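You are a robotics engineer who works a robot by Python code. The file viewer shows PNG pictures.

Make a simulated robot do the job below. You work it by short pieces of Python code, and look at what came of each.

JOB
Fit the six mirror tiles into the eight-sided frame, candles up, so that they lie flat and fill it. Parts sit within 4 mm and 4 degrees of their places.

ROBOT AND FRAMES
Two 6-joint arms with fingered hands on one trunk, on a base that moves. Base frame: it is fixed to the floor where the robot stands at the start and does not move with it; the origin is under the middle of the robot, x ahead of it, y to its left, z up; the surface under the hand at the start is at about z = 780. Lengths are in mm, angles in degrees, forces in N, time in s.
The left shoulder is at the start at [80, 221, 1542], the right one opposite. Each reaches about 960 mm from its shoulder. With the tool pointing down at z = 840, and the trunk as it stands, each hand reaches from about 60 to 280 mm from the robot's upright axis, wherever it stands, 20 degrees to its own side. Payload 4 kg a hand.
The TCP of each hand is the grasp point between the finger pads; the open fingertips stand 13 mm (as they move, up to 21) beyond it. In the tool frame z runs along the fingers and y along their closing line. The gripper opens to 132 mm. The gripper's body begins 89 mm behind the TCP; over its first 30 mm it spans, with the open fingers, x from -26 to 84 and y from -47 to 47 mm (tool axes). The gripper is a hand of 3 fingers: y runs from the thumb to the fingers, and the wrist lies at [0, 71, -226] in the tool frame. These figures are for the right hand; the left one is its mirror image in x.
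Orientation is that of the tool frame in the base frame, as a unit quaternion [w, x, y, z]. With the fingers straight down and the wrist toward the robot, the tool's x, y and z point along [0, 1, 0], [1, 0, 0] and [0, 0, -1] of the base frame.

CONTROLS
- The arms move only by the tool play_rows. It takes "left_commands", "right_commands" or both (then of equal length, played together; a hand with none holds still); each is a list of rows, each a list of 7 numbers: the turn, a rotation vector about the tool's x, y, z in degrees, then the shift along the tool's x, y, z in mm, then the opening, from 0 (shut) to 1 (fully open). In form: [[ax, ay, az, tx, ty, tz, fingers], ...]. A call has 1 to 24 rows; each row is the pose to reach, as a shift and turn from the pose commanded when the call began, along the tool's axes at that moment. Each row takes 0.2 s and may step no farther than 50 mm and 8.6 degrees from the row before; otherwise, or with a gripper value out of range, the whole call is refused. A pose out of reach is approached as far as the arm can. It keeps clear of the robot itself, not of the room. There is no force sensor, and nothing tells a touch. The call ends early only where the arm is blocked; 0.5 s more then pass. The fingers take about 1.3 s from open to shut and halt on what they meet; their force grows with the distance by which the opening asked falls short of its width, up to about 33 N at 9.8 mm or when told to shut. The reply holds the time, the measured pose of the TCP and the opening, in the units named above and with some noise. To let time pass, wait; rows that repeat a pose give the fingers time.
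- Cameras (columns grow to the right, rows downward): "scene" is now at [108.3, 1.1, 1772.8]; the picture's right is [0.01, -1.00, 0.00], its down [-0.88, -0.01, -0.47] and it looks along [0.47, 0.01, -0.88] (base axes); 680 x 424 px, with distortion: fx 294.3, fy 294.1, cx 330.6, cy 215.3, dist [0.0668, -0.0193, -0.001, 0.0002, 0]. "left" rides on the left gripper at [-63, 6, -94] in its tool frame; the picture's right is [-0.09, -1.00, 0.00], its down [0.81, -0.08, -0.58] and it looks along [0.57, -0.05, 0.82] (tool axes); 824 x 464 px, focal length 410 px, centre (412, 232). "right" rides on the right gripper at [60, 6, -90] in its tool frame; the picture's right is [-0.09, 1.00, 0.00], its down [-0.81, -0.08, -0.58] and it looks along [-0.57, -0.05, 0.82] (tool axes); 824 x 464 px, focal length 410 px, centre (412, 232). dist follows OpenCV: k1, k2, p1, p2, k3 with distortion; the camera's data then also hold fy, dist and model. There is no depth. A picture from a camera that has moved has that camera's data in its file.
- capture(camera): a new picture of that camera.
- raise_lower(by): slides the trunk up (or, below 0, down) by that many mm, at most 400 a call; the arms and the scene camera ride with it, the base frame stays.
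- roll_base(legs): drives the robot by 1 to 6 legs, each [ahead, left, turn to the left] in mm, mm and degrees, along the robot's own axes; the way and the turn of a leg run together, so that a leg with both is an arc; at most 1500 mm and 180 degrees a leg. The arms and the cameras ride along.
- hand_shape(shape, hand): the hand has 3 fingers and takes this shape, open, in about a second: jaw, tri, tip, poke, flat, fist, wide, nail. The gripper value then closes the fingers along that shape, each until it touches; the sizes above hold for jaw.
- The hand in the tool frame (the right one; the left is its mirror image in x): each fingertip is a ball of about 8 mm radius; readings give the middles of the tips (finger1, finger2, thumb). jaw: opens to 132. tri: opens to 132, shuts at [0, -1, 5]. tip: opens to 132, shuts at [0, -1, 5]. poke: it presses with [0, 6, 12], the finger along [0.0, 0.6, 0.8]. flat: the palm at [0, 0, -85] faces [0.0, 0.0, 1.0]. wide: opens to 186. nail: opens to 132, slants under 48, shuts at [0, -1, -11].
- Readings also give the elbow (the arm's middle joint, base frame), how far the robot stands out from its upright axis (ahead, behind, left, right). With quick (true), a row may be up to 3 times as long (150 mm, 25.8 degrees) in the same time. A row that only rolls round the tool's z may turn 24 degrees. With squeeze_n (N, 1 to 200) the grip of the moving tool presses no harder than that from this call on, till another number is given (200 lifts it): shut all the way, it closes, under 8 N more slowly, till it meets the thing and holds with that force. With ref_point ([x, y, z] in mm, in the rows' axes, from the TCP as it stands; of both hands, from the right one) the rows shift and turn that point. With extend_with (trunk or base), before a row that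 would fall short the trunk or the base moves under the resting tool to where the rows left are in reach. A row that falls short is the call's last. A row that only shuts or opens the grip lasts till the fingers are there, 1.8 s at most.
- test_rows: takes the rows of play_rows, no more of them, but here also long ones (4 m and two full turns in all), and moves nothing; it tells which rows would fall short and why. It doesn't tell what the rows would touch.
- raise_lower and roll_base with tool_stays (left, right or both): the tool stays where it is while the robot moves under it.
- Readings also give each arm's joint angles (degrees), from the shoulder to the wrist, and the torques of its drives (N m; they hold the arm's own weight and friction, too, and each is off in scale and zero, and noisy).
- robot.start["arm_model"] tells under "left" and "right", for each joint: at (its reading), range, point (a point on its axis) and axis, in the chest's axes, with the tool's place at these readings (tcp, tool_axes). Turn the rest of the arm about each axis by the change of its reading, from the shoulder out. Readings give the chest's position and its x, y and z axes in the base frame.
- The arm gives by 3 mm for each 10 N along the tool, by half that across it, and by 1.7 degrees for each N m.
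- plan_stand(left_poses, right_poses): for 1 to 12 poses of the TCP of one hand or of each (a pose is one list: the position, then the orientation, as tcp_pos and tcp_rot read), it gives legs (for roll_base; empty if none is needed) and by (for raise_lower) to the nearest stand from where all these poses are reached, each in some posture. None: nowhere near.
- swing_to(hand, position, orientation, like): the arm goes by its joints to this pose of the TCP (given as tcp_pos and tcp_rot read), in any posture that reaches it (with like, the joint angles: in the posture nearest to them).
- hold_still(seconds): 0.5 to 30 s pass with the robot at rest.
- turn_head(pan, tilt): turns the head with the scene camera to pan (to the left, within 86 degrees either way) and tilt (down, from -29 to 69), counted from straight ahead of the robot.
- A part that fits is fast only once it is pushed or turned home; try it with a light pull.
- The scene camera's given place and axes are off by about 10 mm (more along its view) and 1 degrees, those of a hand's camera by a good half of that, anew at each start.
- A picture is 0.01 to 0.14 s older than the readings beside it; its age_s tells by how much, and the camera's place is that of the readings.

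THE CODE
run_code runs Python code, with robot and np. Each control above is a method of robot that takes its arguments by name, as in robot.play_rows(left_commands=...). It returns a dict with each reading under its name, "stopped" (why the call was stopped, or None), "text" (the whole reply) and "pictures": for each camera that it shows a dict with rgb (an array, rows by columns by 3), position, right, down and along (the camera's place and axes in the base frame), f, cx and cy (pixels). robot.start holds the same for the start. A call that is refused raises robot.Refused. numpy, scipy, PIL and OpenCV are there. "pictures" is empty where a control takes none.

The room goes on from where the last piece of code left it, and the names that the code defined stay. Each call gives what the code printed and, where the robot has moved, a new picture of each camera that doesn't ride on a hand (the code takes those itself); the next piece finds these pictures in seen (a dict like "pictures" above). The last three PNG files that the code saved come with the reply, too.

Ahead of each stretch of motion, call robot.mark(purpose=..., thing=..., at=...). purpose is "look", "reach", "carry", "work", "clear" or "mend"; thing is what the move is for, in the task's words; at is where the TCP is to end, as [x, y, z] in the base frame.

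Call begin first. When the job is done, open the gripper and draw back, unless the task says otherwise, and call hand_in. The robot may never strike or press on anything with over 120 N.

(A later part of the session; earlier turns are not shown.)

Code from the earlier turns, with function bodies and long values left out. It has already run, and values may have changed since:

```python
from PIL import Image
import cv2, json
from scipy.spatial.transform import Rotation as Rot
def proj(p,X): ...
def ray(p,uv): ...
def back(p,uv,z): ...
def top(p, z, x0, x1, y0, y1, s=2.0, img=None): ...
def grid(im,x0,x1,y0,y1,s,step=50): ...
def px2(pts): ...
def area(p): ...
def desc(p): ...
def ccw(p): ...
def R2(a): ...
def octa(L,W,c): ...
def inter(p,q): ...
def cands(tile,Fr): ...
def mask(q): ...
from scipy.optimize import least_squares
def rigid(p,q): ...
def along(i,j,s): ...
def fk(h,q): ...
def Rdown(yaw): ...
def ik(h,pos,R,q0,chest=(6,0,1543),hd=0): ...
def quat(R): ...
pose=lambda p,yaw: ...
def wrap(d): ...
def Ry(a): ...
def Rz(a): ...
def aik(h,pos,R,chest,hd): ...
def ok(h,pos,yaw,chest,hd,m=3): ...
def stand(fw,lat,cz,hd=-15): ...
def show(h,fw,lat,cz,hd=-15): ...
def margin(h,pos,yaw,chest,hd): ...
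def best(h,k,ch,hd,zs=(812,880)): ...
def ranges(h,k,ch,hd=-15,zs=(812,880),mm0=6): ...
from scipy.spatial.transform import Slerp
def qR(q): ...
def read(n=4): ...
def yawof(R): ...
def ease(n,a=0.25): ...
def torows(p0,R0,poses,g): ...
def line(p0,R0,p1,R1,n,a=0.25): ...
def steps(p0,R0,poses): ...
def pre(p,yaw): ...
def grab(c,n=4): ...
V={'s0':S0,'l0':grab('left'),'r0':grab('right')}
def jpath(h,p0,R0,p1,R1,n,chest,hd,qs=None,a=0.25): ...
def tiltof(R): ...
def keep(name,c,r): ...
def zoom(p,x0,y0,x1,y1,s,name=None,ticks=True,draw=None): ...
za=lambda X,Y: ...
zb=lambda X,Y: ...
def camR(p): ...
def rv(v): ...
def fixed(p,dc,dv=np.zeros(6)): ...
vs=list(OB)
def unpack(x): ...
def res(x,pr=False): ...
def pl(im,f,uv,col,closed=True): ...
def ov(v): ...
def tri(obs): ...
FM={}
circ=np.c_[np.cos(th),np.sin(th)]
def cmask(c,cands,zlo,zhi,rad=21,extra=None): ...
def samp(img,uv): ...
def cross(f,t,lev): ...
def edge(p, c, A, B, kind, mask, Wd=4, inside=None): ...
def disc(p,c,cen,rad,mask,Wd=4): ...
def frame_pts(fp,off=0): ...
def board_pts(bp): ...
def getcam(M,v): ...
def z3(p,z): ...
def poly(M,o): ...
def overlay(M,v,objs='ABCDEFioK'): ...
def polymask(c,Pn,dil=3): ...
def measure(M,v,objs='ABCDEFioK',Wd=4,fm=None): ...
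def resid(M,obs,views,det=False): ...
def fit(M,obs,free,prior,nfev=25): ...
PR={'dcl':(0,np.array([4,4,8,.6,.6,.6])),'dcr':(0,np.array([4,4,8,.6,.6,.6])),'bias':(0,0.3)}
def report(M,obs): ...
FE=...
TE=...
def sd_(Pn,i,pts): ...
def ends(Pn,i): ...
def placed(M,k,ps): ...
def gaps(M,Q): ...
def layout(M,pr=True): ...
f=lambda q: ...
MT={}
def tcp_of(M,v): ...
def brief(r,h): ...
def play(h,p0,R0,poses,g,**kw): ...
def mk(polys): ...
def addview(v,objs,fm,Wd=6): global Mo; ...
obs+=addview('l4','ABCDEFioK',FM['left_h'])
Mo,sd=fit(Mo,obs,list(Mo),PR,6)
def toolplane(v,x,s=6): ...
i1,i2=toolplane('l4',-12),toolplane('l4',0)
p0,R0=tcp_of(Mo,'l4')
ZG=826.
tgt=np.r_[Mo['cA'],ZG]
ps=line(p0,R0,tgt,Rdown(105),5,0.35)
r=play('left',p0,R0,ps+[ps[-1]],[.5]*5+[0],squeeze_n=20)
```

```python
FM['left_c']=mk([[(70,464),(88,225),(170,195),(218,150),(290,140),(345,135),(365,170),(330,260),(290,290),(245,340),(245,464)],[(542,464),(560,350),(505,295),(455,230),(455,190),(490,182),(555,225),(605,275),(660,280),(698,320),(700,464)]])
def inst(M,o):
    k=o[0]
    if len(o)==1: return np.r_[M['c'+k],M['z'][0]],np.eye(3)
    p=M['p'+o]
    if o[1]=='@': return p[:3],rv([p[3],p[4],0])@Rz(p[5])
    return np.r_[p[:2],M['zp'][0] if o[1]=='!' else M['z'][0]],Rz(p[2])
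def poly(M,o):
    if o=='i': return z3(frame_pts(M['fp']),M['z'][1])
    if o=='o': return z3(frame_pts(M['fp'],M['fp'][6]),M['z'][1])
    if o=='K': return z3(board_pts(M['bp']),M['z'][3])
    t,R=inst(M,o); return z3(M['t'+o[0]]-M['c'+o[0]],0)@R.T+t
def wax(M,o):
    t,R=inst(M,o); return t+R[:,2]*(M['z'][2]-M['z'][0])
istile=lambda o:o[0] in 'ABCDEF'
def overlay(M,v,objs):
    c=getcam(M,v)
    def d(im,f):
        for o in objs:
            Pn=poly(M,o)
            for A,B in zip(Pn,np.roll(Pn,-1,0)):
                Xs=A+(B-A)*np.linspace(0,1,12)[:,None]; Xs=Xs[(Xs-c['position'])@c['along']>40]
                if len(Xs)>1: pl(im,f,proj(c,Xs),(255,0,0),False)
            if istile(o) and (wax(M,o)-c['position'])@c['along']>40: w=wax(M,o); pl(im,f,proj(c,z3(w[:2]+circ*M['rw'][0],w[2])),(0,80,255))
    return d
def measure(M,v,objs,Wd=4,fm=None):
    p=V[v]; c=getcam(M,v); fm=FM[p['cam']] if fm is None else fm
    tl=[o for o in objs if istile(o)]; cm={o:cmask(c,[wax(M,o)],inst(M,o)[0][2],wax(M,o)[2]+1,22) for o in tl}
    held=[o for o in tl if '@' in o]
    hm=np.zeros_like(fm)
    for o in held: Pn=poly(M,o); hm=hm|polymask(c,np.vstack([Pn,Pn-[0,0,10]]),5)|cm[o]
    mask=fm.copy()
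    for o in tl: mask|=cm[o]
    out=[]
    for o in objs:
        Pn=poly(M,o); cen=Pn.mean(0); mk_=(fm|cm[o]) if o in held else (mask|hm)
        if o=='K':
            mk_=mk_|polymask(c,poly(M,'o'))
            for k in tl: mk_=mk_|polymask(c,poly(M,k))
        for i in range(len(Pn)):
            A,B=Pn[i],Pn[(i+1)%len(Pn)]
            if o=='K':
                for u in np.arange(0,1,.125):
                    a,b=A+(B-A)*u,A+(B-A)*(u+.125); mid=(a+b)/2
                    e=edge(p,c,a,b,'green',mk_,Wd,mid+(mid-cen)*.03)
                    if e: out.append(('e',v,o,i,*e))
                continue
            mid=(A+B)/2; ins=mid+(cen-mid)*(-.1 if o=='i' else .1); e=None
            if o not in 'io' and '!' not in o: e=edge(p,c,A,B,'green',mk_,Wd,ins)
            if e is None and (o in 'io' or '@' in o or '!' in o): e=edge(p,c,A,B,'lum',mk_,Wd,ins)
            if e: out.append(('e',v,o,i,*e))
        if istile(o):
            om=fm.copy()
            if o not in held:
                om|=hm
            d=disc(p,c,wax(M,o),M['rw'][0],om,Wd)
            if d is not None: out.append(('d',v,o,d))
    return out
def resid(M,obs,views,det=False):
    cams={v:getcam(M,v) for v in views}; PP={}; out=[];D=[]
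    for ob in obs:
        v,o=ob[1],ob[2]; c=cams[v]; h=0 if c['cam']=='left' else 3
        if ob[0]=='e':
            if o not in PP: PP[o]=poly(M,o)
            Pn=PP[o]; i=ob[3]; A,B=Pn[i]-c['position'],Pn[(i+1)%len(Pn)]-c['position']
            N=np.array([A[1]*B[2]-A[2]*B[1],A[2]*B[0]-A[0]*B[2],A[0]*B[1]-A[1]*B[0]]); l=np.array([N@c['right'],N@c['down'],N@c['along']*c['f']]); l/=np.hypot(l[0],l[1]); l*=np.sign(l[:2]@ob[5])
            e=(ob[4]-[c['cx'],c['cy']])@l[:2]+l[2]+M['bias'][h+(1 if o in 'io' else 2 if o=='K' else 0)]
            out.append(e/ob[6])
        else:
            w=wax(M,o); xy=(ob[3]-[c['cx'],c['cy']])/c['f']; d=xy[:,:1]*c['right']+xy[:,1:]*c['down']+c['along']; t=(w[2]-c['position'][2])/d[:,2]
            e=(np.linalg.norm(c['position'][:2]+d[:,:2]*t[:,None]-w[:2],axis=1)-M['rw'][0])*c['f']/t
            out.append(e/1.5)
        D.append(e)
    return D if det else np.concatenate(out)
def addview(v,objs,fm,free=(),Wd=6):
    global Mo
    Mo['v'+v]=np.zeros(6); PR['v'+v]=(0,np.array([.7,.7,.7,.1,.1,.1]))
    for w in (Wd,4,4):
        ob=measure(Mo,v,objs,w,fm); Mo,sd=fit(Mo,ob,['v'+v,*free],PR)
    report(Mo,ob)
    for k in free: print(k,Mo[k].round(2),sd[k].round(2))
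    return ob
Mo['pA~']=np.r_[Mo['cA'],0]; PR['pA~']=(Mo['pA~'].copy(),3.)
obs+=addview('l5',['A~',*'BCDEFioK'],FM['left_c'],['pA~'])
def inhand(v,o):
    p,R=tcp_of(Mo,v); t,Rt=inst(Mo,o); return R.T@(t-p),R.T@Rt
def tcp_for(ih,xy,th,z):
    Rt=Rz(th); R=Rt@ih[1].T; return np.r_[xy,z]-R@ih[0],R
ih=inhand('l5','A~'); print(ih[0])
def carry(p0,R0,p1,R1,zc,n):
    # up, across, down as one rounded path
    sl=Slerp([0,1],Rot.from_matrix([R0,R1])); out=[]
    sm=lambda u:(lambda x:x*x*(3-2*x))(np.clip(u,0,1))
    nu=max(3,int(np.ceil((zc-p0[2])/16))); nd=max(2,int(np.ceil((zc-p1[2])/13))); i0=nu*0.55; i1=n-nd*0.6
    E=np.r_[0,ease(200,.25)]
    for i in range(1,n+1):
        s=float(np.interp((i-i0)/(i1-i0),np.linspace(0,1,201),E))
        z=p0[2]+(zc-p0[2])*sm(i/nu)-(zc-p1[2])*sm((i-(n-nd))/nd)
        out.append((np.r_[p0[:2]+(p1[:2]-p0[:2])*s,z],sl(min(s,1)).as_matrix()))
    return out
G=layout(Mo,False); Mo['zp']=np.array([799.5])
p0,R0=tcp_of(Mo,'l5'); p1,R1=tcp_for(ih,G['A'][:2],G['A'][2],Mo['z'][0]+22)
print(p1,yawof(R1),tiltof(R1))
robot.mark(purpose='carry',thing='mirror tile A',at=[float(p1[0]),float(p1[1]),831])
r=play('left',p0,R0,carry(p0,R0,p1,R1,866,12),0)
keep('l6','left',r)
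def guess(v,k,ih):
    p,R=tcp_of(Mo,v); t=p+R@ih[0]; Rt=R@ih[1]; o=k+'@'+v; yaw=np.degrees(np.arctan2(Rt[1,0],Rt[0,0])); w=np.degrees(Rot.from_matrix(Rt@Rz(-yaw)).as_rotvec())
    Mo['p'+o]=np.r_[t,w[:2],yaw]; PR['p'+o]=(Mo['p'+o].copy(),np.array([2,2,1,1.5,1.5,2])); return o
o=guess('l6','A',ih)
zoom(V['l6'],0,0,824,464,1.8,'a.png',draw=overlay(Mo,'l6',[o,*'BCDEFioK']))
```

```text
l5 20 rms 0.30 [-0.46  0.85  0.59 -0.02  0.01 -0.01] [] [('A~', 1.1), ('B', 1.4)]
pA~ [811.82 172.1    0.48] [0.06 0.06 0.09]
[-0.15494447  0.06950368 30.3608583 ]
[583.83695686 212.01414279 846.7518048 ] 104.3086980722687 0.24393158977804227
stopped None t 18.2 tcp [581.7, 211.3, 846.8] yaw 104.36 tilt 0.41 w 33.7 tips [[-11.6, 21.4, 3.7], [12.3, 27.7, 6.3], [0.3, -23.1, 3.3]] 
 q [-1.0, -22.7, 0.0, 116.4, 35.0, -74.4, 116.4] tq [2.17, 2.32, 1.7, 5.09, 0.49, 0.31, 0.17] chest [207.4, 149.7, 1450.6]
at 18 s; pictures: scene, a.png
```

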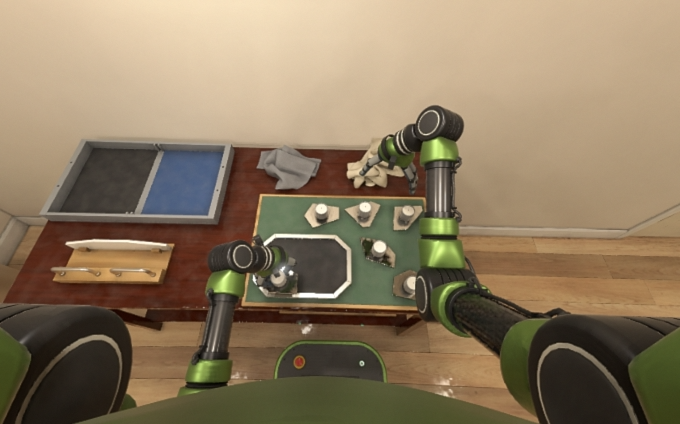

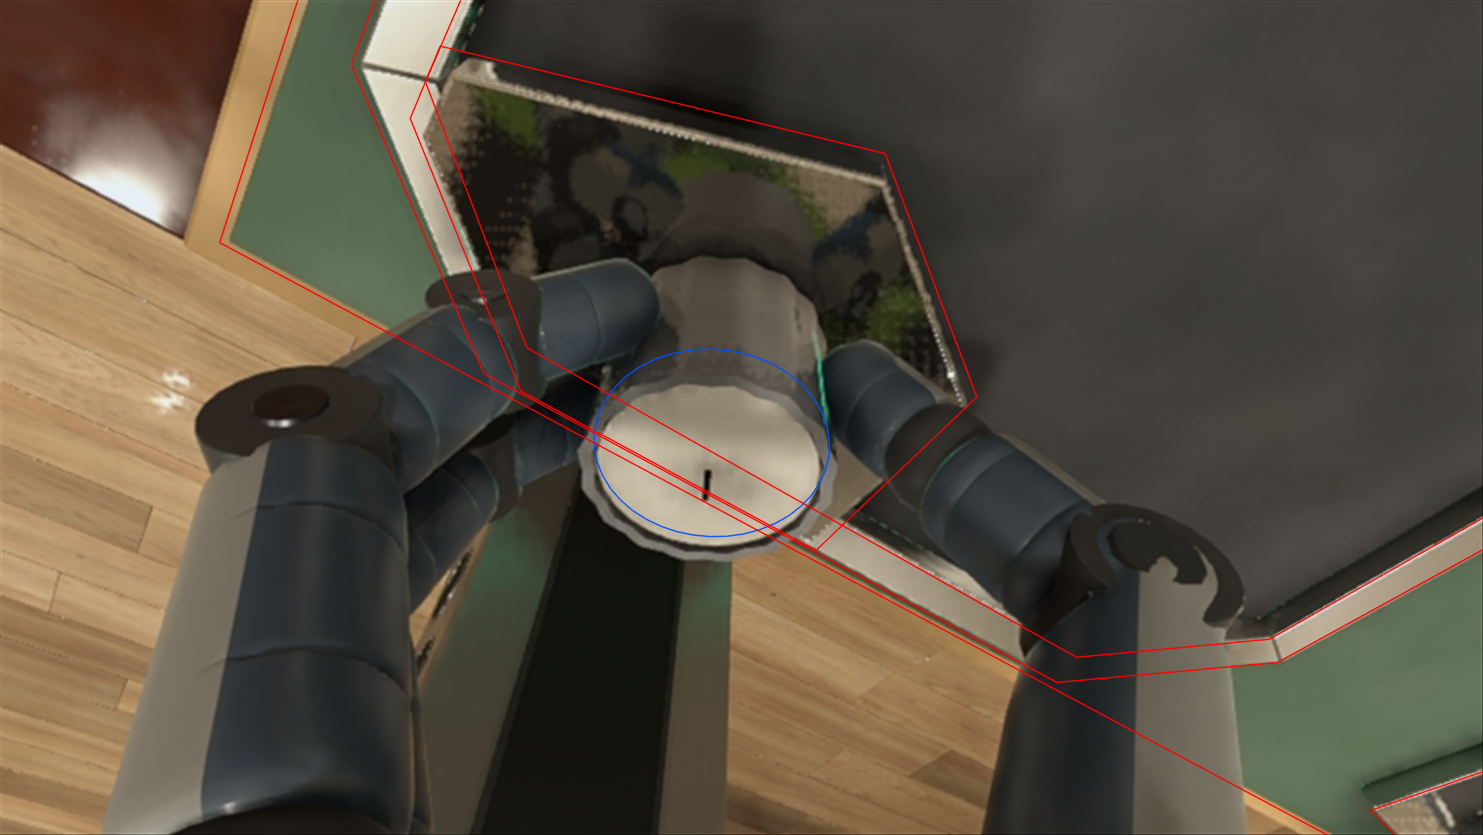

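```python
def fitpts(v,o,pts,waxuv,sig=(8,8,6,8,8,8)):
    c=getcam(Mo,v); p00=Mo['p'+o].copy()
    def f(p):
        N=dict(Mo); N['p'+o]=p; Pn=poly(N,o)
        return np.r_[np.ravel([proj(c,Pn[i])-uv for i,uv in pts.items()]),proj(c,wax(N,o))-waxuv,(p-p00)/sig]
    s=least_squares(f,p00); Mo['p'+o]=s.x; PR['p'+o]=(s.x.copy(),np.array([3,3,3,4,4,4.])); print(s.x-p00,s.fun.round(1))
fitpts('l6',o,{0:np.array([424,140])/1.8,1:np.array([455,72])/1.8,2:np.array([886,181])/1.8},np.array([708,468])/1.8)
FM['left_6']=mk([[(50,464),(100,225),(190,195),(232,150),(300,143),(355,138),(372,170),(335,260),(290,290),(245,340),(230,464)],[(542,464),(560,350),(505,295),(455,230),(452,195),(485,182),(555,225),(605,275),(660,280),(698,320),(700,464)]])
ob=addview('l6',[o,*'ioK'],FM['left_6'],['p'+o],Wd=9)
print([(x[2],x[3]) for x in ob if x[0]=='e'])
print(inhand('l6',o)[0],tcp_of(Mo,'l6')[0],G['A'])
zoom(V['l6'],80,0,760,400,2.2,'a.png',draw=overlay(Mo,'l6',[o,*'ioK']))
```

```text
[-4.05496389 -1.89584295  1.18522492 -2.18580615  2.10646025 -0.41901749] [ 0.1  0.2  0.1 -0.3 -0.2 -0.1  0.   0.2 -0.5 -0.2  0.2 -0.3  0.3 -0.1]
l6 13 rms 0.22 [-0.01  1.38  0.79  0.04  0.09  0.  ] [] [('A@l6', 0.7)]
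pA@l6 [577.64 210.5  813.82  -1.33  -0.59  -0.59] [0.14 0.16 1.04 0.57 1.55 0.15]
[('A@l6', 1), ('A@l6', 2), ('i', 2), ('i', 4), ('i', 6), ('o', 2), ('o', 4), ('o', 5), ('o', 6), ('K', 2), ('K', 2), ('K', 3), ('K', 3)]
[ 4.79063644 -0.80772235 33.27398852] [582.2322999  212.3329173  847.07834475] [583.89947902 212.22816435  -0.00535456]
at 18 s; pictures: a.png
```

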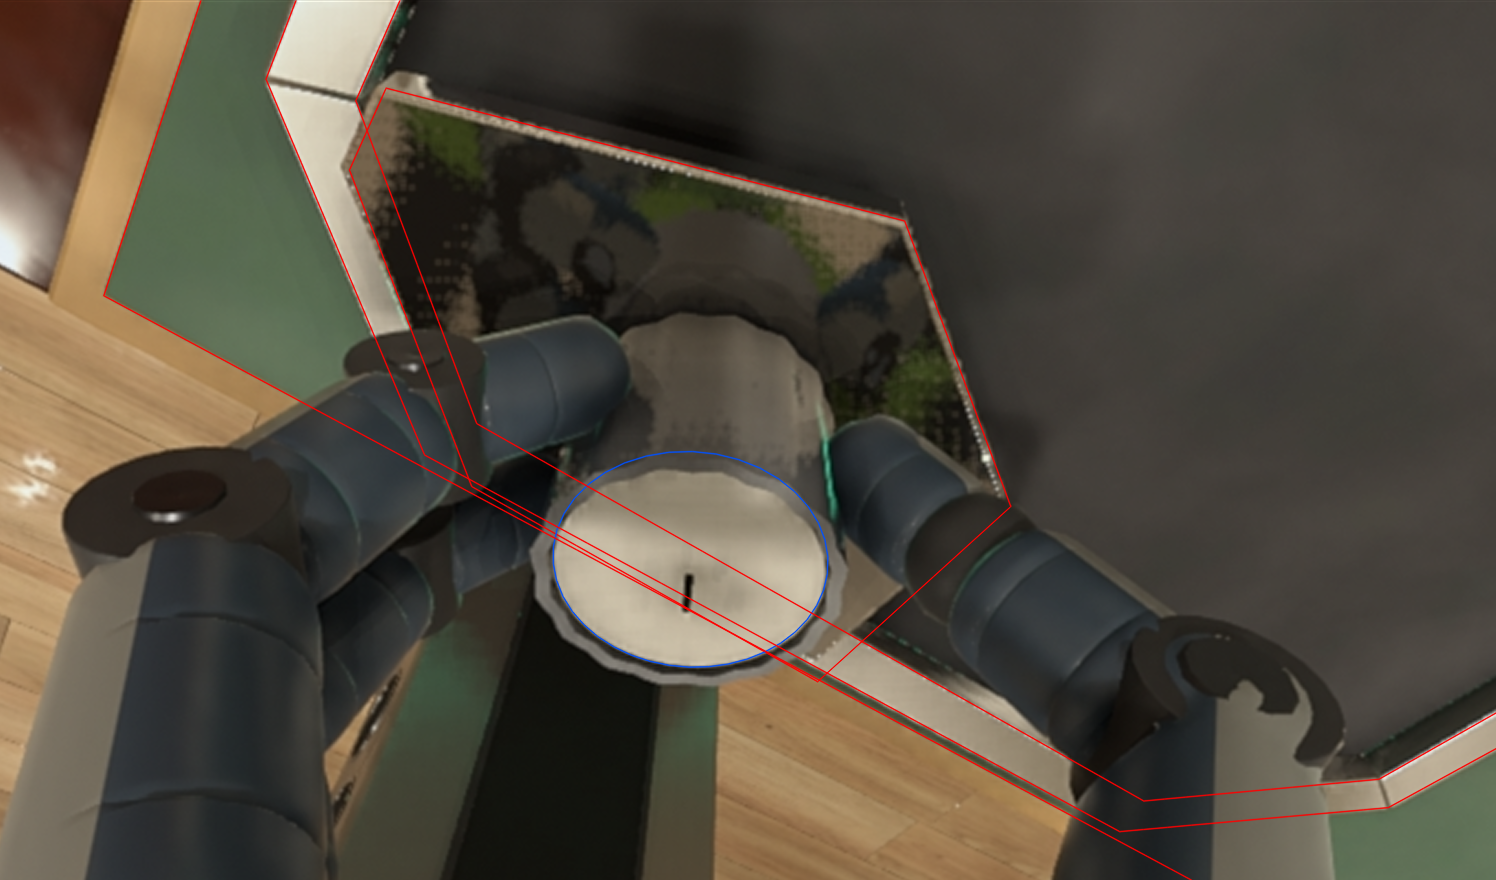

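```python
def gam(im,g=.6): return (255*(im/255.)**g).astype(np.uint8)
Image.fromarray(gam(zoom(V['l6'],220,20,320,170,7))).save('a.png')
Image.fromarray(gam(zoom(V['l6'],300,170,560,340,5.5))).save('b.png')
Image.fromarray(gam(zoom(V['l5'],300,170,560,340,5.5,draw=overlay(Mo,'l5',['A~'])))).save('c.png')
```

```text
at 18 s; pictures: a.png, b.png, c.png
```

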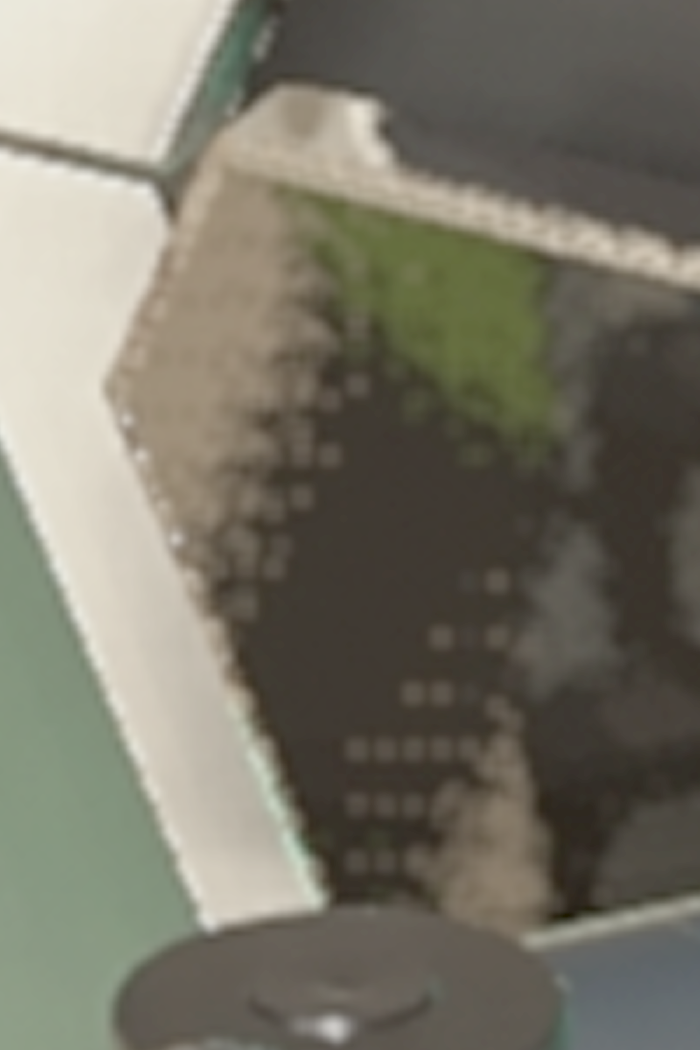

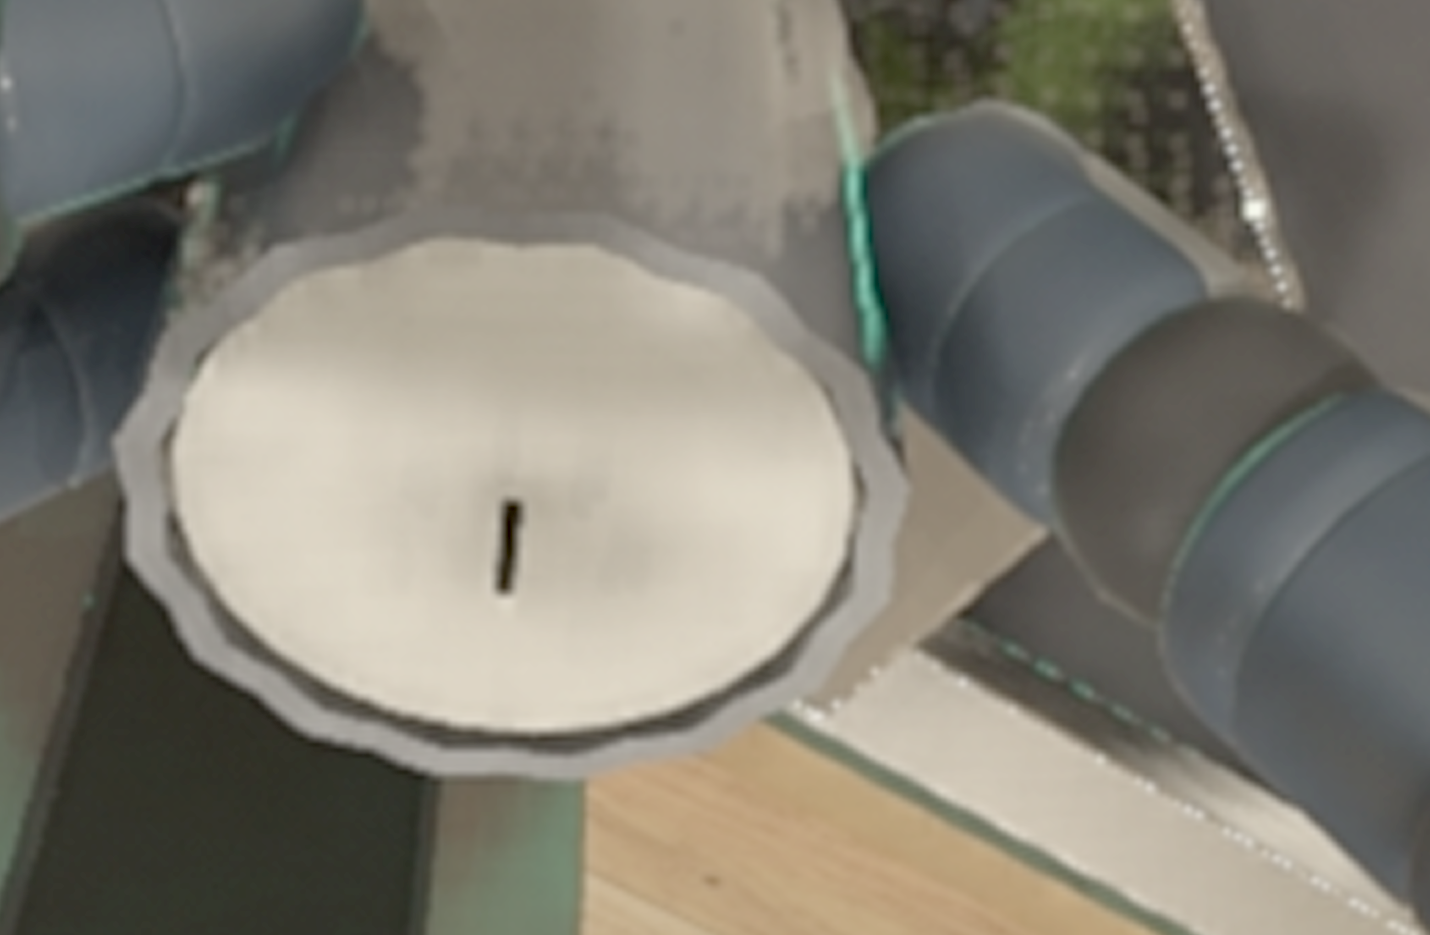

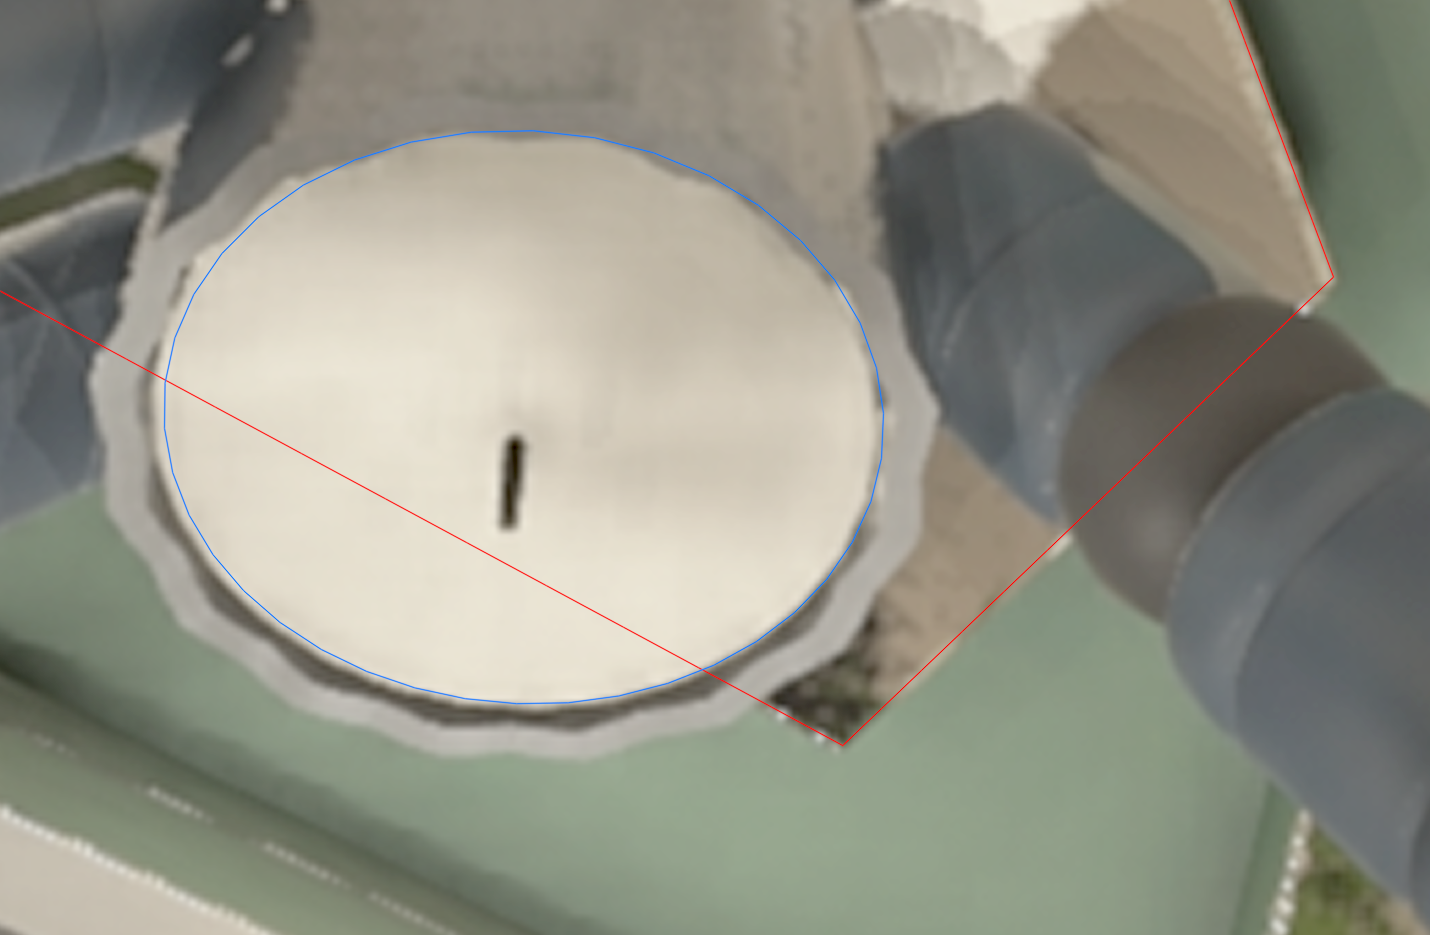

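```python
def axis_h(v,o,uv):
    c=getcam(Mo,v); t,R=inst(Mo,o); hh=np.arange(30,55,.1); e=np.linalg.norm(proj(c,t+hh[:,None]*R[:,2])-uv,axis=1); return hh[e.argmin()],e.min()
print(axis_h('l5','A~',(393.6,249.6)),axis_h('l5','A~',(392.4,265.5)))
HW=axis_h('l5','A~',(393.6,249.6))[0]
def fitheld(v,o,ob,pts={},eds=[],wick=None,sig=(10,10,10,15,15,15)):
    c=getcam(Mo,v); p00=Mo['p'+o].copy(); oo=[x for x in ob if x[2]==o and x[0]=='e']
    def f(p):
        N=dict(Mo); N['p'+o]=p; Pn=poly(N,o); t,R=inst(N,o); out=[]
        for i,uv in pts.items(): out+=list((proj(c,Pn[i])-uv)/.7)
        for i,uv in eds:
            a,b=proj(c,Pn[i]),proj(c,Pn[(i+1)%len(Pn)]); d=(b-a)/np.linalg.norm(b-a); out.append((np.array(uv)-a)@[-d[1],d[0]]/.6)
        if wick is not None: out+=list((proj(c,t+HW*R[:,2])-wick)/.7)
        return np.r_[out,resid(N,oo,[v]) if oo else [],(p-p00)/sig]
    s=least_squares(f,p00); Mo['p'+o]=s.x; print(s.x.round(2),np.sqrt(np.diag(np.linalg.inv(s.jac.T@s.jac))).round(2),s.fun[:-6].round(1))
fitheld('l6',o,ob,{0:(235.4,75.4),1:(252.8,40.3),4:(450,301)},[(5,(266,148.6)),(3,(488.7,267))],(393.3,261.3))
ih6=inhand('l6',o); print(ih6[0],np.degrees(Rot.from_matrix(ih6[1]@ih[1].T).as_rotvec()))
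print(poly(Mo,o).round(1))
zoom(V['l6'],180,0,620,340,3,'a.png',draw=overlay(Mo,'l6',[o,*'ioK']))
```

```text
(np.float64(39.20000000000013), np.float64(1.6619267992147684)) (np.float64(46.20000000000023), np.float64(1.7664815293670397))
[578.1  210.88 812.79   0.03  -4.23  -0.83] [0.08 0.07 0.21 0.22 0.28 0.12] [ 0.7  1.2 -1.2 -1.7 -0.2 -0.6 -0.1  0.8  0.3 -1.  -0.1 -0.6  0.3 -0.1]
[ 4.24907584 -0.55321364 34.29769409] [ 1.0439372  -4.23327401  0.83403318]
[[598.9 273.1 814.4]
 [611.8 269.5 815.3]
 [620.3 194.9 815.9]
 [581.3 154.7 813. ]
 [528.1 169.2 809.1]
 [550.3 246.1 810.8]]
at 18 s; pictures: a.png
```

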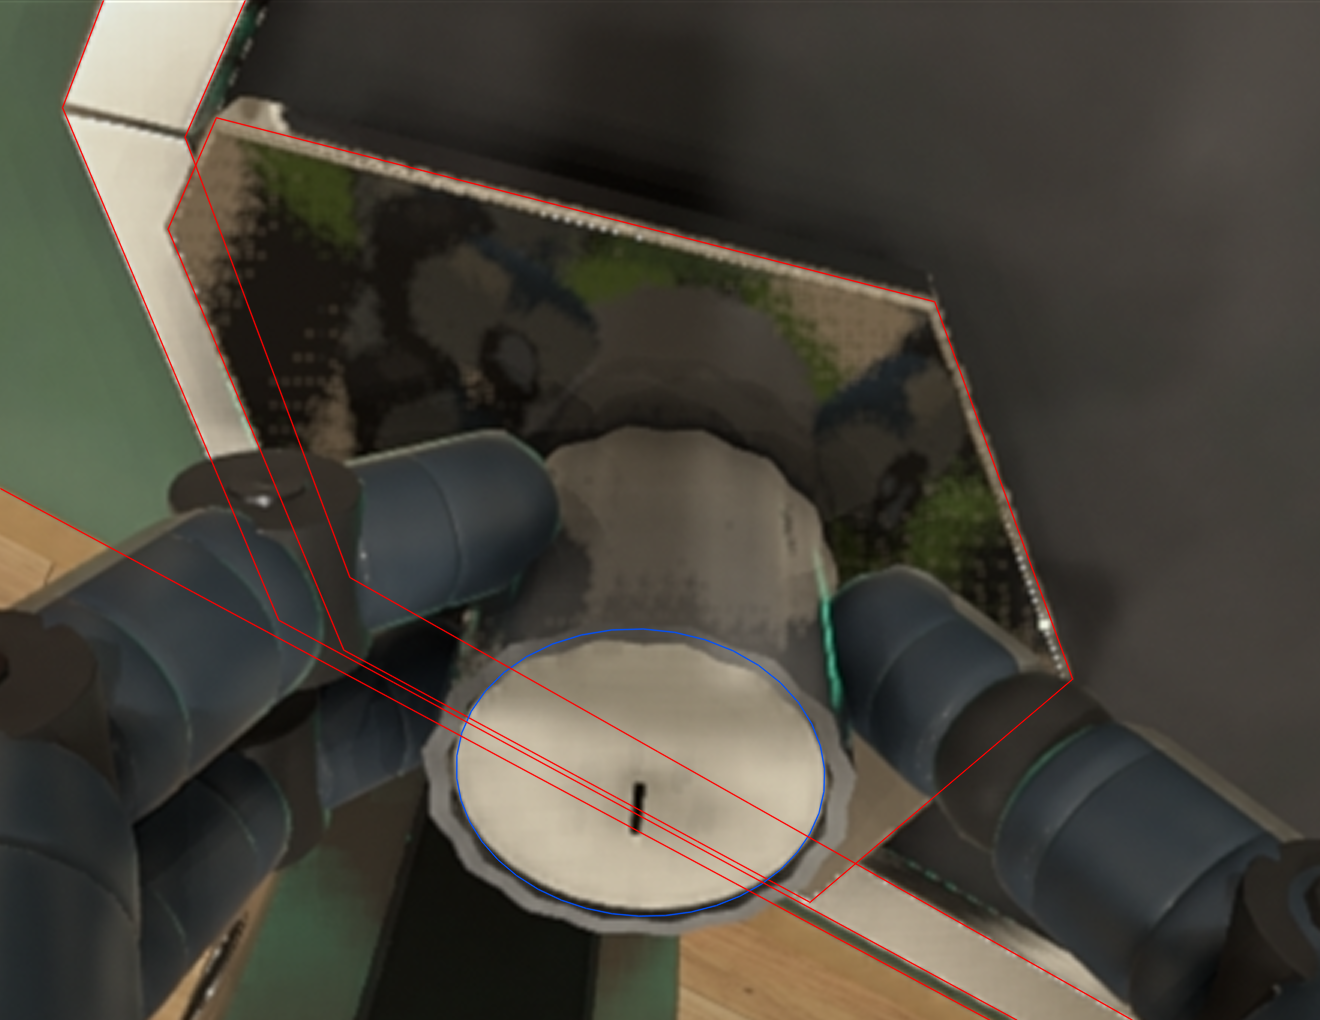

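```python
def layout(M,gfix=1.7,known={},pr=True):
    ks=[k for k in 'ABCDEF' if k not in known]
    def allp(x): return {**{k:x[3*i:3*i+3] for i,k in enumerate(ks)},**known}
    wf=np.array([0. if k in known else 1. for k,i,j in FE])[:,None]; wt=np.array([0. if a in known and b in known else 1. for a,i,b,j in TE])[:,None]
    def f(x):
        gf,gt=gaps(M,{k:placed(M,k,p) for k,p in allp(x).items()}); return np.r_[(wf*(gf-gfix)).ravel()*1.5,(wt*(gt-2.5)).ravel()*.7]
    s=least_squares(f,np.ravel([G[k] for k in ks])); Gn=allp(s.x)
    if pr:
        gf,gt=gaps(M,{k:placed(M,k,Gn[k]) for k in Gn})
        print([(k+str(i),g.round(1).tolist()) for (k,i,j),g in zip(FE,gf)]); print([(a+b,g.round(1).tolist()) for (a,i,b,j),g in zip(TE,gt)]); print({k:g.round(1).tolist() for k,g in Gn.items()})
    return Gn
GT=layout(Mo)
p0,R0=tcp_of(Mo,'l6'); p1,R1=tcp_for(ih6,GT['A'][:2],GT['A'][2],812.)
print(p1,yawof(R1),tiltof(R1))
r=play('left',p0,R0,line(p0,R0,p1,R1,3),0)
keep('l7','left',r); o=guess('l7','A',ih6)
ob=addview('l7',[o,*'ioK'],FM['left_6'],['p'+o],Wd=7)
zoom(V['l7'],180,0,620,340,3,'a.png',draw=overlay(Mo,'l7',[o,*'ioK']))
```

```text
[('A4', [1.7, 1.8]), ('A5', [1.7, 1.6]), ('A0', [1.8, 1.7]), ('E0', [1.5, 1.8]), ('E1', [2.0, 1.4]), ('E2', [1.7, 1.7]), ('B2', [1.6, 2.0]), ('C0', [1.8, 1.7]), ('C1', [1.7, 1.7]), ('D1', [1.8, 1.7]), ('D2', [1.4, 1.6]), ('D3', [1.6, 1.8]), ('F4', [1.8, 2.0]), ('F5', [1.7, 1.7])]
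[('AE', [2.4, 2.8]), ('AB', [2.3, 2.4]), ('AF', [2.7, 2.6]), ('EB', [2.1, 2.6]), ('BC', [2.0, 2.0]), ('BF', [2.9, 2.9]), ('CD', [2.0, 2.1]), ('CF', [3.2, 3.2]), ('DF', [2.6, 1.3])]
{'A': [583.6, 212.9, -0.1], 'B': [648.0, 145.8, 90.0], 'C': [649.9, 66.1, -20.0], 'D': [578.4, 35.2, 40.0], 'E': [670.9, 217.7, 99.8], 'F': [554.0, 111.2, 9.4]}
[590.25734423 214.49061718 845.88623981] 105.01678990577503 4.4945889719154275
stopped None t 19.2 tcp [590.8, 212.4, 846.1] yaw 105.13 tilt 4.31 w 33.4 tips [[-11.7, 20.5, 4.0], [12.4, 27.2, 5.2], [0.3, -23.1, 3.3]] 
 q [0.9, -19.3, 0.0, 114.1, 35.7, -78.8, 118.5] tq [2.74, 3.19, 1.77, 5.02, 0.46, 0.12, 0.29] chest [207.8, 149.6, 1450.6]
l7 14 rms 0.20 [ 1.28  0.54 -0.83 -0.   -0.03 -0.06] [] [('A@l7', 0.5)]
pA@l7 [585.46 212.6  813.22   0.4   -0.17   0.07] [0.15 0.14 0.23 0.17 0.23 0.15]
at 19 s; pictures: scene, a.png
```

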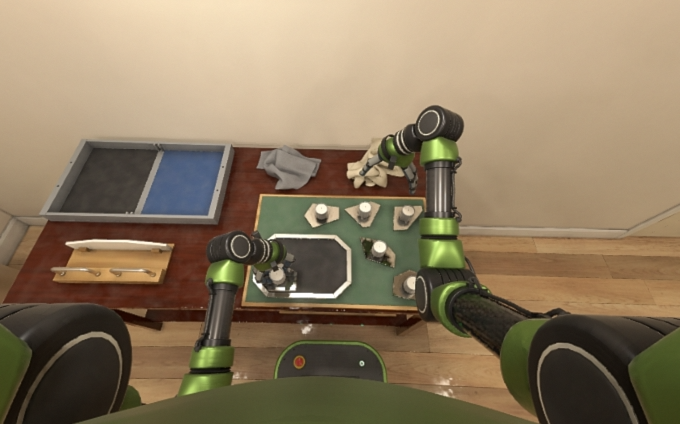

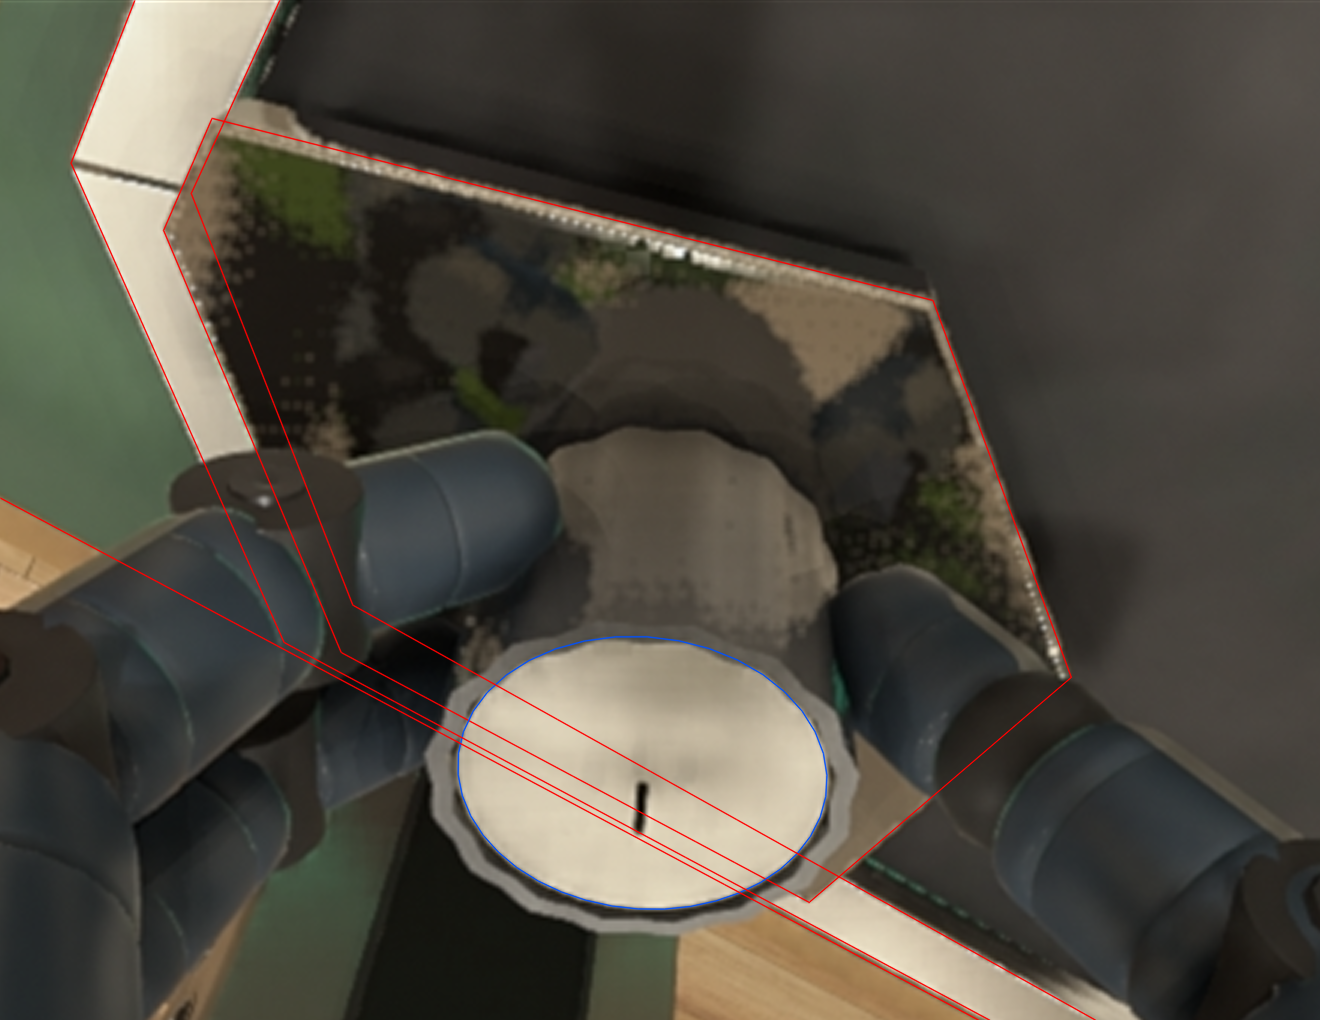

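```python
c=getcam(Mo,'l7'); Pn=poly(Mo,o)
def drop(c,Pt,uv):
    dd=np.arange(0,20,.1); e=np.linalg.norm(proj(c,Pt-dd[:,None]*[0,0,1])-uv,axis=1); return dd[e.argmin()].round(1),e.min().round(1)
print('tile',drop(c,Pn[2],(180+922/3,268/3)),drop(c,Pn[1],(180+243/3,97/3)))
def wallview(v,Pn,i,s=10,dz=(3,-18),M=None):
    c=getcam(Mo,v); A,B=Pn[i],Pn[(i+1)%len(Pn)]; L=np.linalg.norm(B-A)
    u=np.arange(0,L,1/6.)/L; zz=np.arange(dz[0],dz[1],-1/s)
    Xs=A+(B-A)*u[None,:,None]+zz[:,None,None]*[0,0,1]
    uv=proj(c,Xs).astype(np.float32); im=gam(cv2.remap(V[v]['rgb'],uv[...,0],uv[...,1],cv2.INTER_CUBIC),.55)
    out=np.zeros((im.shape[0]+6,1250,3),np.uint8); out[:im.shape[0],40:40+im.shape[1]]=im[:,:1210]
    for z in range(0,dz[1],-2):
        y=int((dz[0]-z)*s); cv2.putText(out,str(z),(0,y+4),0,.4,(255,255,0)); [cv2.line(out,(x,y),(x+5,y),(255,255,0)) for x in range(35,1250,100)]
    return out
Pi=poly(Mo,'i')
Image.fromarray(np.vstack([wallview('l7',Pn,1),wallview('l6',Pi,4),wallview('l3',Pi,4),wallview('l5',poly(Mo,'o'),0),wallview('l5',poly(Mo,'B'),0)])).save('a.png')
```

```text
tile (np.float64(9.6), np.float64(0.1)) (np.float64(9.2), np.float64(0.8))
at 19 s; pictures: a.png
```

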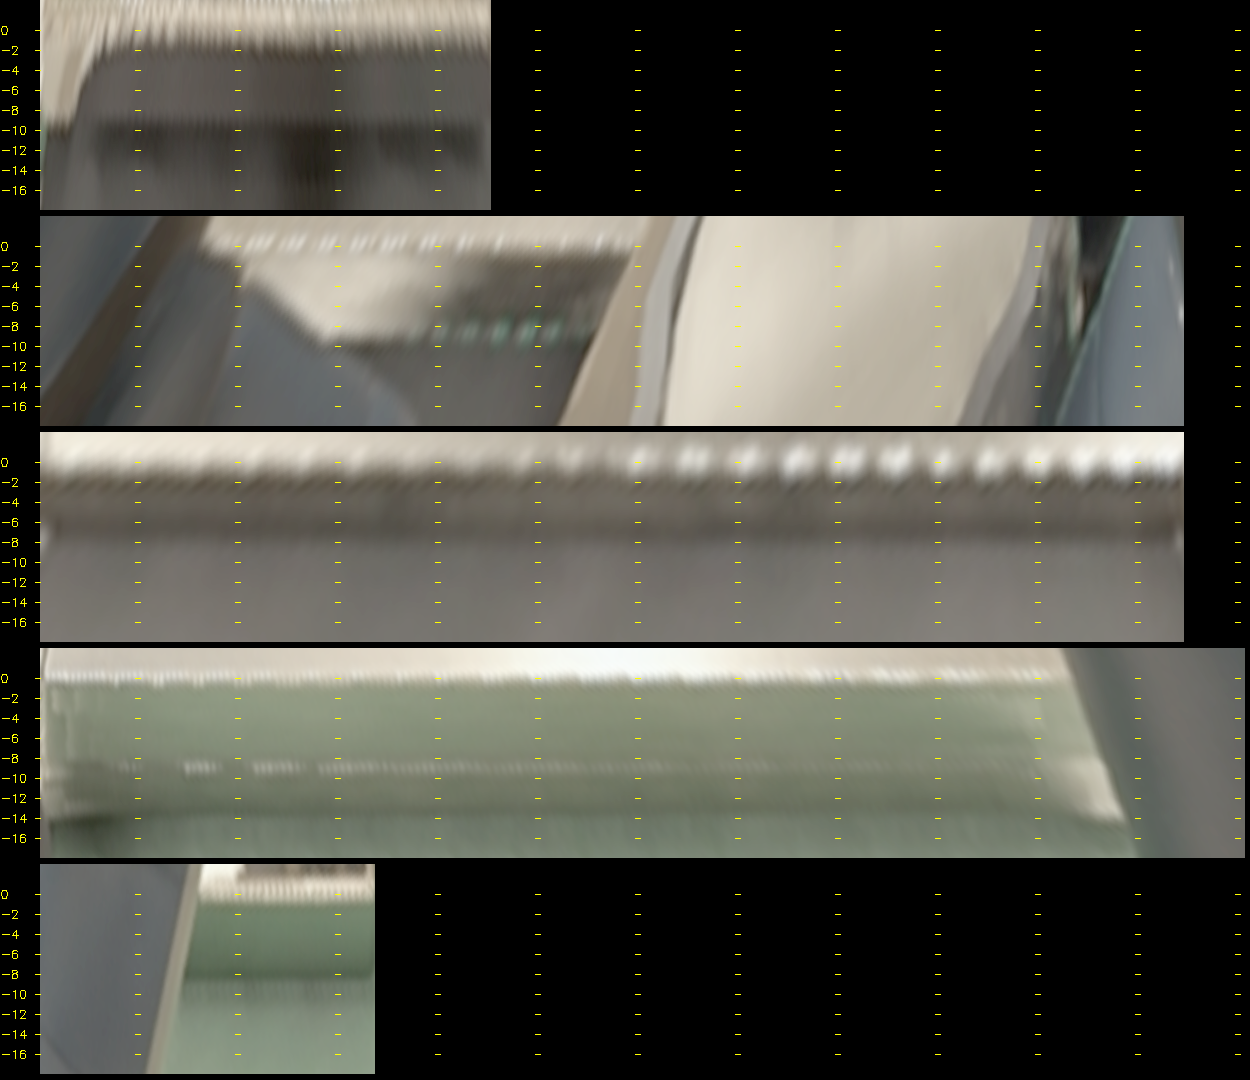

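```python
Mo['zp']=np.array([799.0])
def lower(h,v,o,g,z,n=3,frac=1.0):
    p0,R0=tcp_of(Mo,v); ihh=inhand(v,o); p1,R1=tcp_for(ihh,g[:2],g[2],z)
    ps=line(p0,R0,p1,R1,n,.4); 
    if n>1:
        ss=ease(n,.4); s2=np.minimum(1,ss*3)
        sl=Slerp([0,1],Rot.from_matrix([R0,R1]))
        ps=[(np.r_[p0[:2]+(p1-p0)[:2]*b,p0[2]+(p1-p0)[2]*a],sl(b).as_matrix()) for a,b in zip(ss,s2)]
    print('move',(p1-p0).round(1)); return play(h,p0,R0,ps,0),ihh
r,ih7=lower('left','l7',o,GT['A'],801.5)
keep('l8','left',r); o=guess('l8','A',ih7)
ob=addview('l8',[o,*'ioK'],FM['left_6'],['p'+o],Wd=7); print(GT['A'],inhand('l8',o)[0]-ih7[0])
zoom(V['l8'],80,0,760,420,2.2,'a.png',draw=overlay(Mo,'l8',[o,*'ioK']))
```

```text
move [ -1.7   0.6 -11.7]
stopped None t 20.3 tcp [590.1, 214.2, 835.9] yaw 104.80 tilt 4.36 w 33.0 tips [[-11.7, 20.5, 4.0], [12.4, 27.2, 5.2], [0.3, -23.1, 3.3]] 
 q [1.8, -19.3, 0.0, 112.1, 36.8, -78.0, 116.3] tq [2.02, 2.66, 1.91, 4.93, 0.12, 0.05, 0.28] chest [207.4, 149.3, 1450.6]
l8 14 rms 0.23 [ 0.92  1.   -0.09 -0.02 -0.01 -0.01] [] [('A@l8', 0.2)]
pA@l8 [584.03 213.91 802.74   0.05   0.43  -0.49] [0.15 0.16 0.25 0.18 0.24 0.14]
[583.62376576 212.93791024  -0.09067981] [ 0.13902792 -0.10333697 -0.18715958]
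at 20 s; pictures: scene, a.png
```

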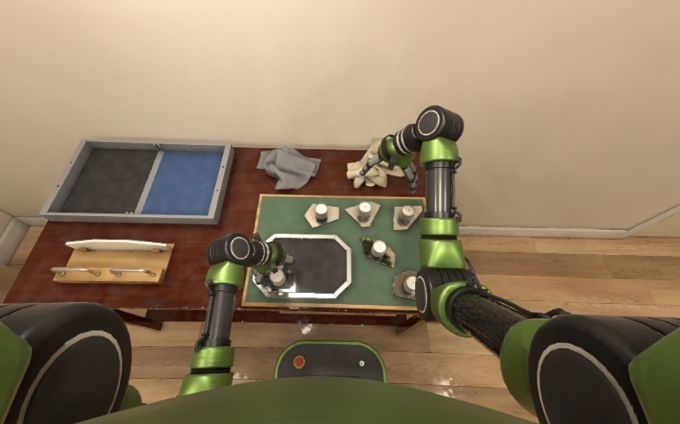

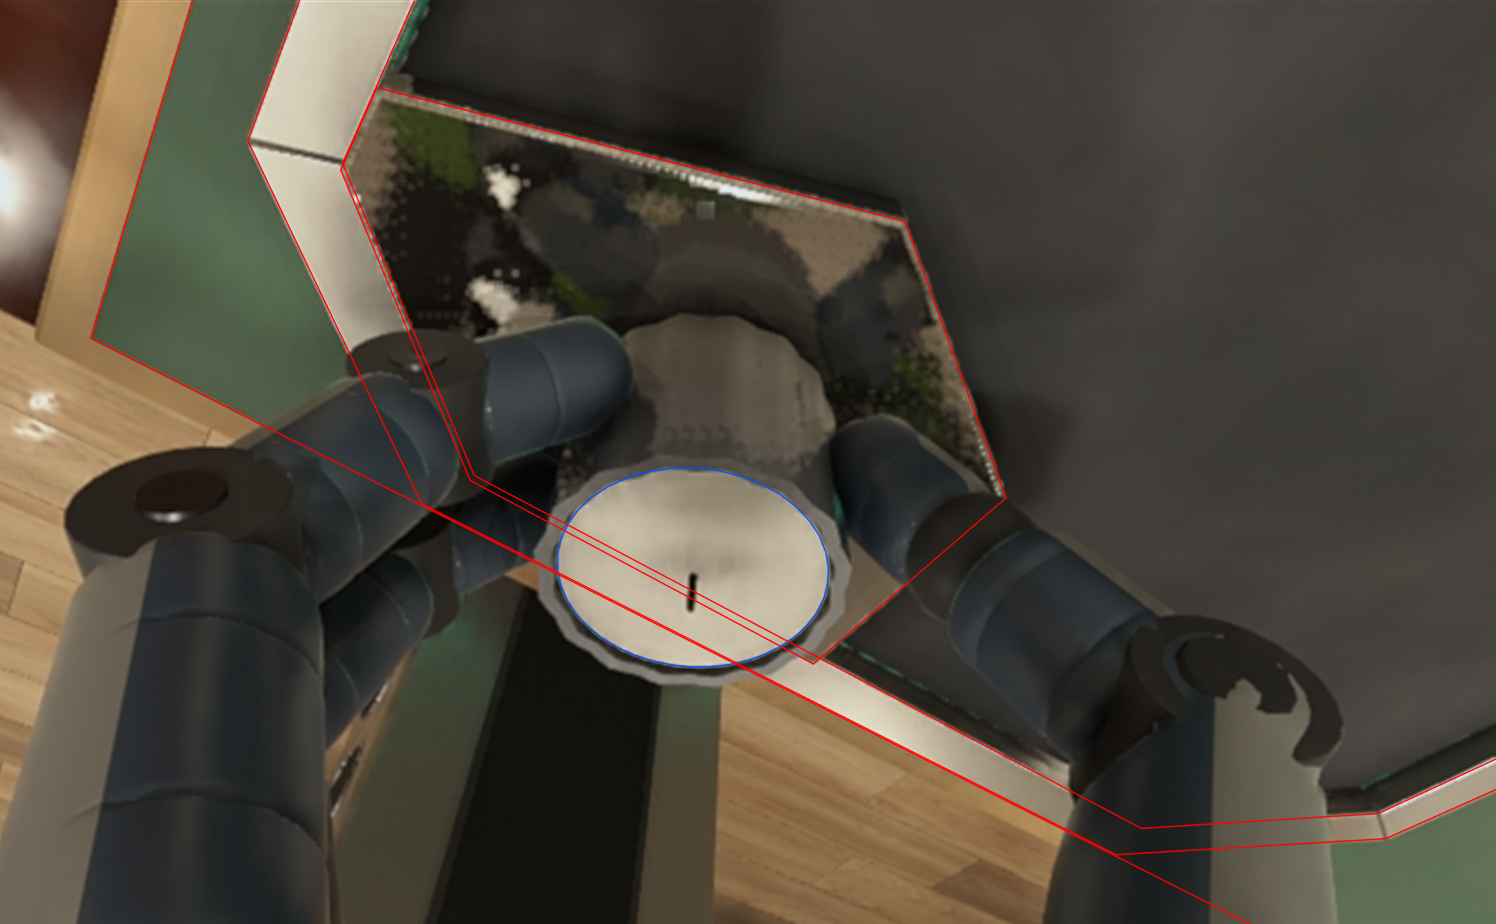

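```python
p0,R0=tcp_of(Mo,'l8'); ih8=inhand('l8',o); p1,R1=tcp_for(ih8,GT['A'][:2]+[0.1,0.4],GT['A'][2]-.1,797.8); print(p1-p0)
r=play('left',p0,R0,line(p0,R0,p1,R1,2),0)
keep('l9','left',r); o=guess('l9','A',ih8)
ob=addview('l9',[o,*'ioK'],FM['left_6'],['p'+o],Wd=7); print(GT['A'],inhand('l9',o)[0]-ih8[0])
if Mo['p'+o][2]<800.2:
    robot.mark(purpose='clear',thing='mirror tile A',at=[680,430,960])
    r=robot.play_rows(left_commands=[[0,0,0,0,0,0,.5]]); brief(r,'left')
    keep('l10','left',r)
    Mo['pA!']=GT['A'].copy(); PR['pA!']=(GT['A'].copy(),4.)
    ob=addview('l10',['A!',*'ioK'],FM['left_h'],['pA!','zp'],Wd=6)
    zoom(V['l10'],80,0,760,420,2.2,'a.png',draw=overlay(Mo,'l10',['A!',*'ioK']))
    zoom(V['l10'],80,0,760,420,2.2,'b.png')
```

```text
[-0.57366598 -0.51360077 -4.88787132]
stopped None t 21.1 tcp [589.4, 214.0, 832.8] yaw 105.03 tilt 4.25 w 33.5 tips [[-11.7, 20.5, 4.0], [12.6, 27.7, 5.6], [0.3, -23.1, 3.3]] 
 q [1.5, -19.3, 0.0, 111.6, 36.7, -77.2, 116.5] tq [2.89, 1.98, 1.65, 2.38, 0.21, 0.1, 0.17] chest [205.7, 148.8, 1450.0]
l9 14 rms 0.24 [-0.05  0.72 -0.05  0.05  0.03 -0.06] [] [('A@l9', 0.3)]
pA@l9 [584.06 214.01 800.77   0.28   0.52  -0.21] [0.13 0.1  0.16 0.13 0.2  0.14]
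[583.62376576 212.93791024  -0.09067981] [-0.1646446   0.62074773 -0.77339064]
at 21 s; pictures: scene
```

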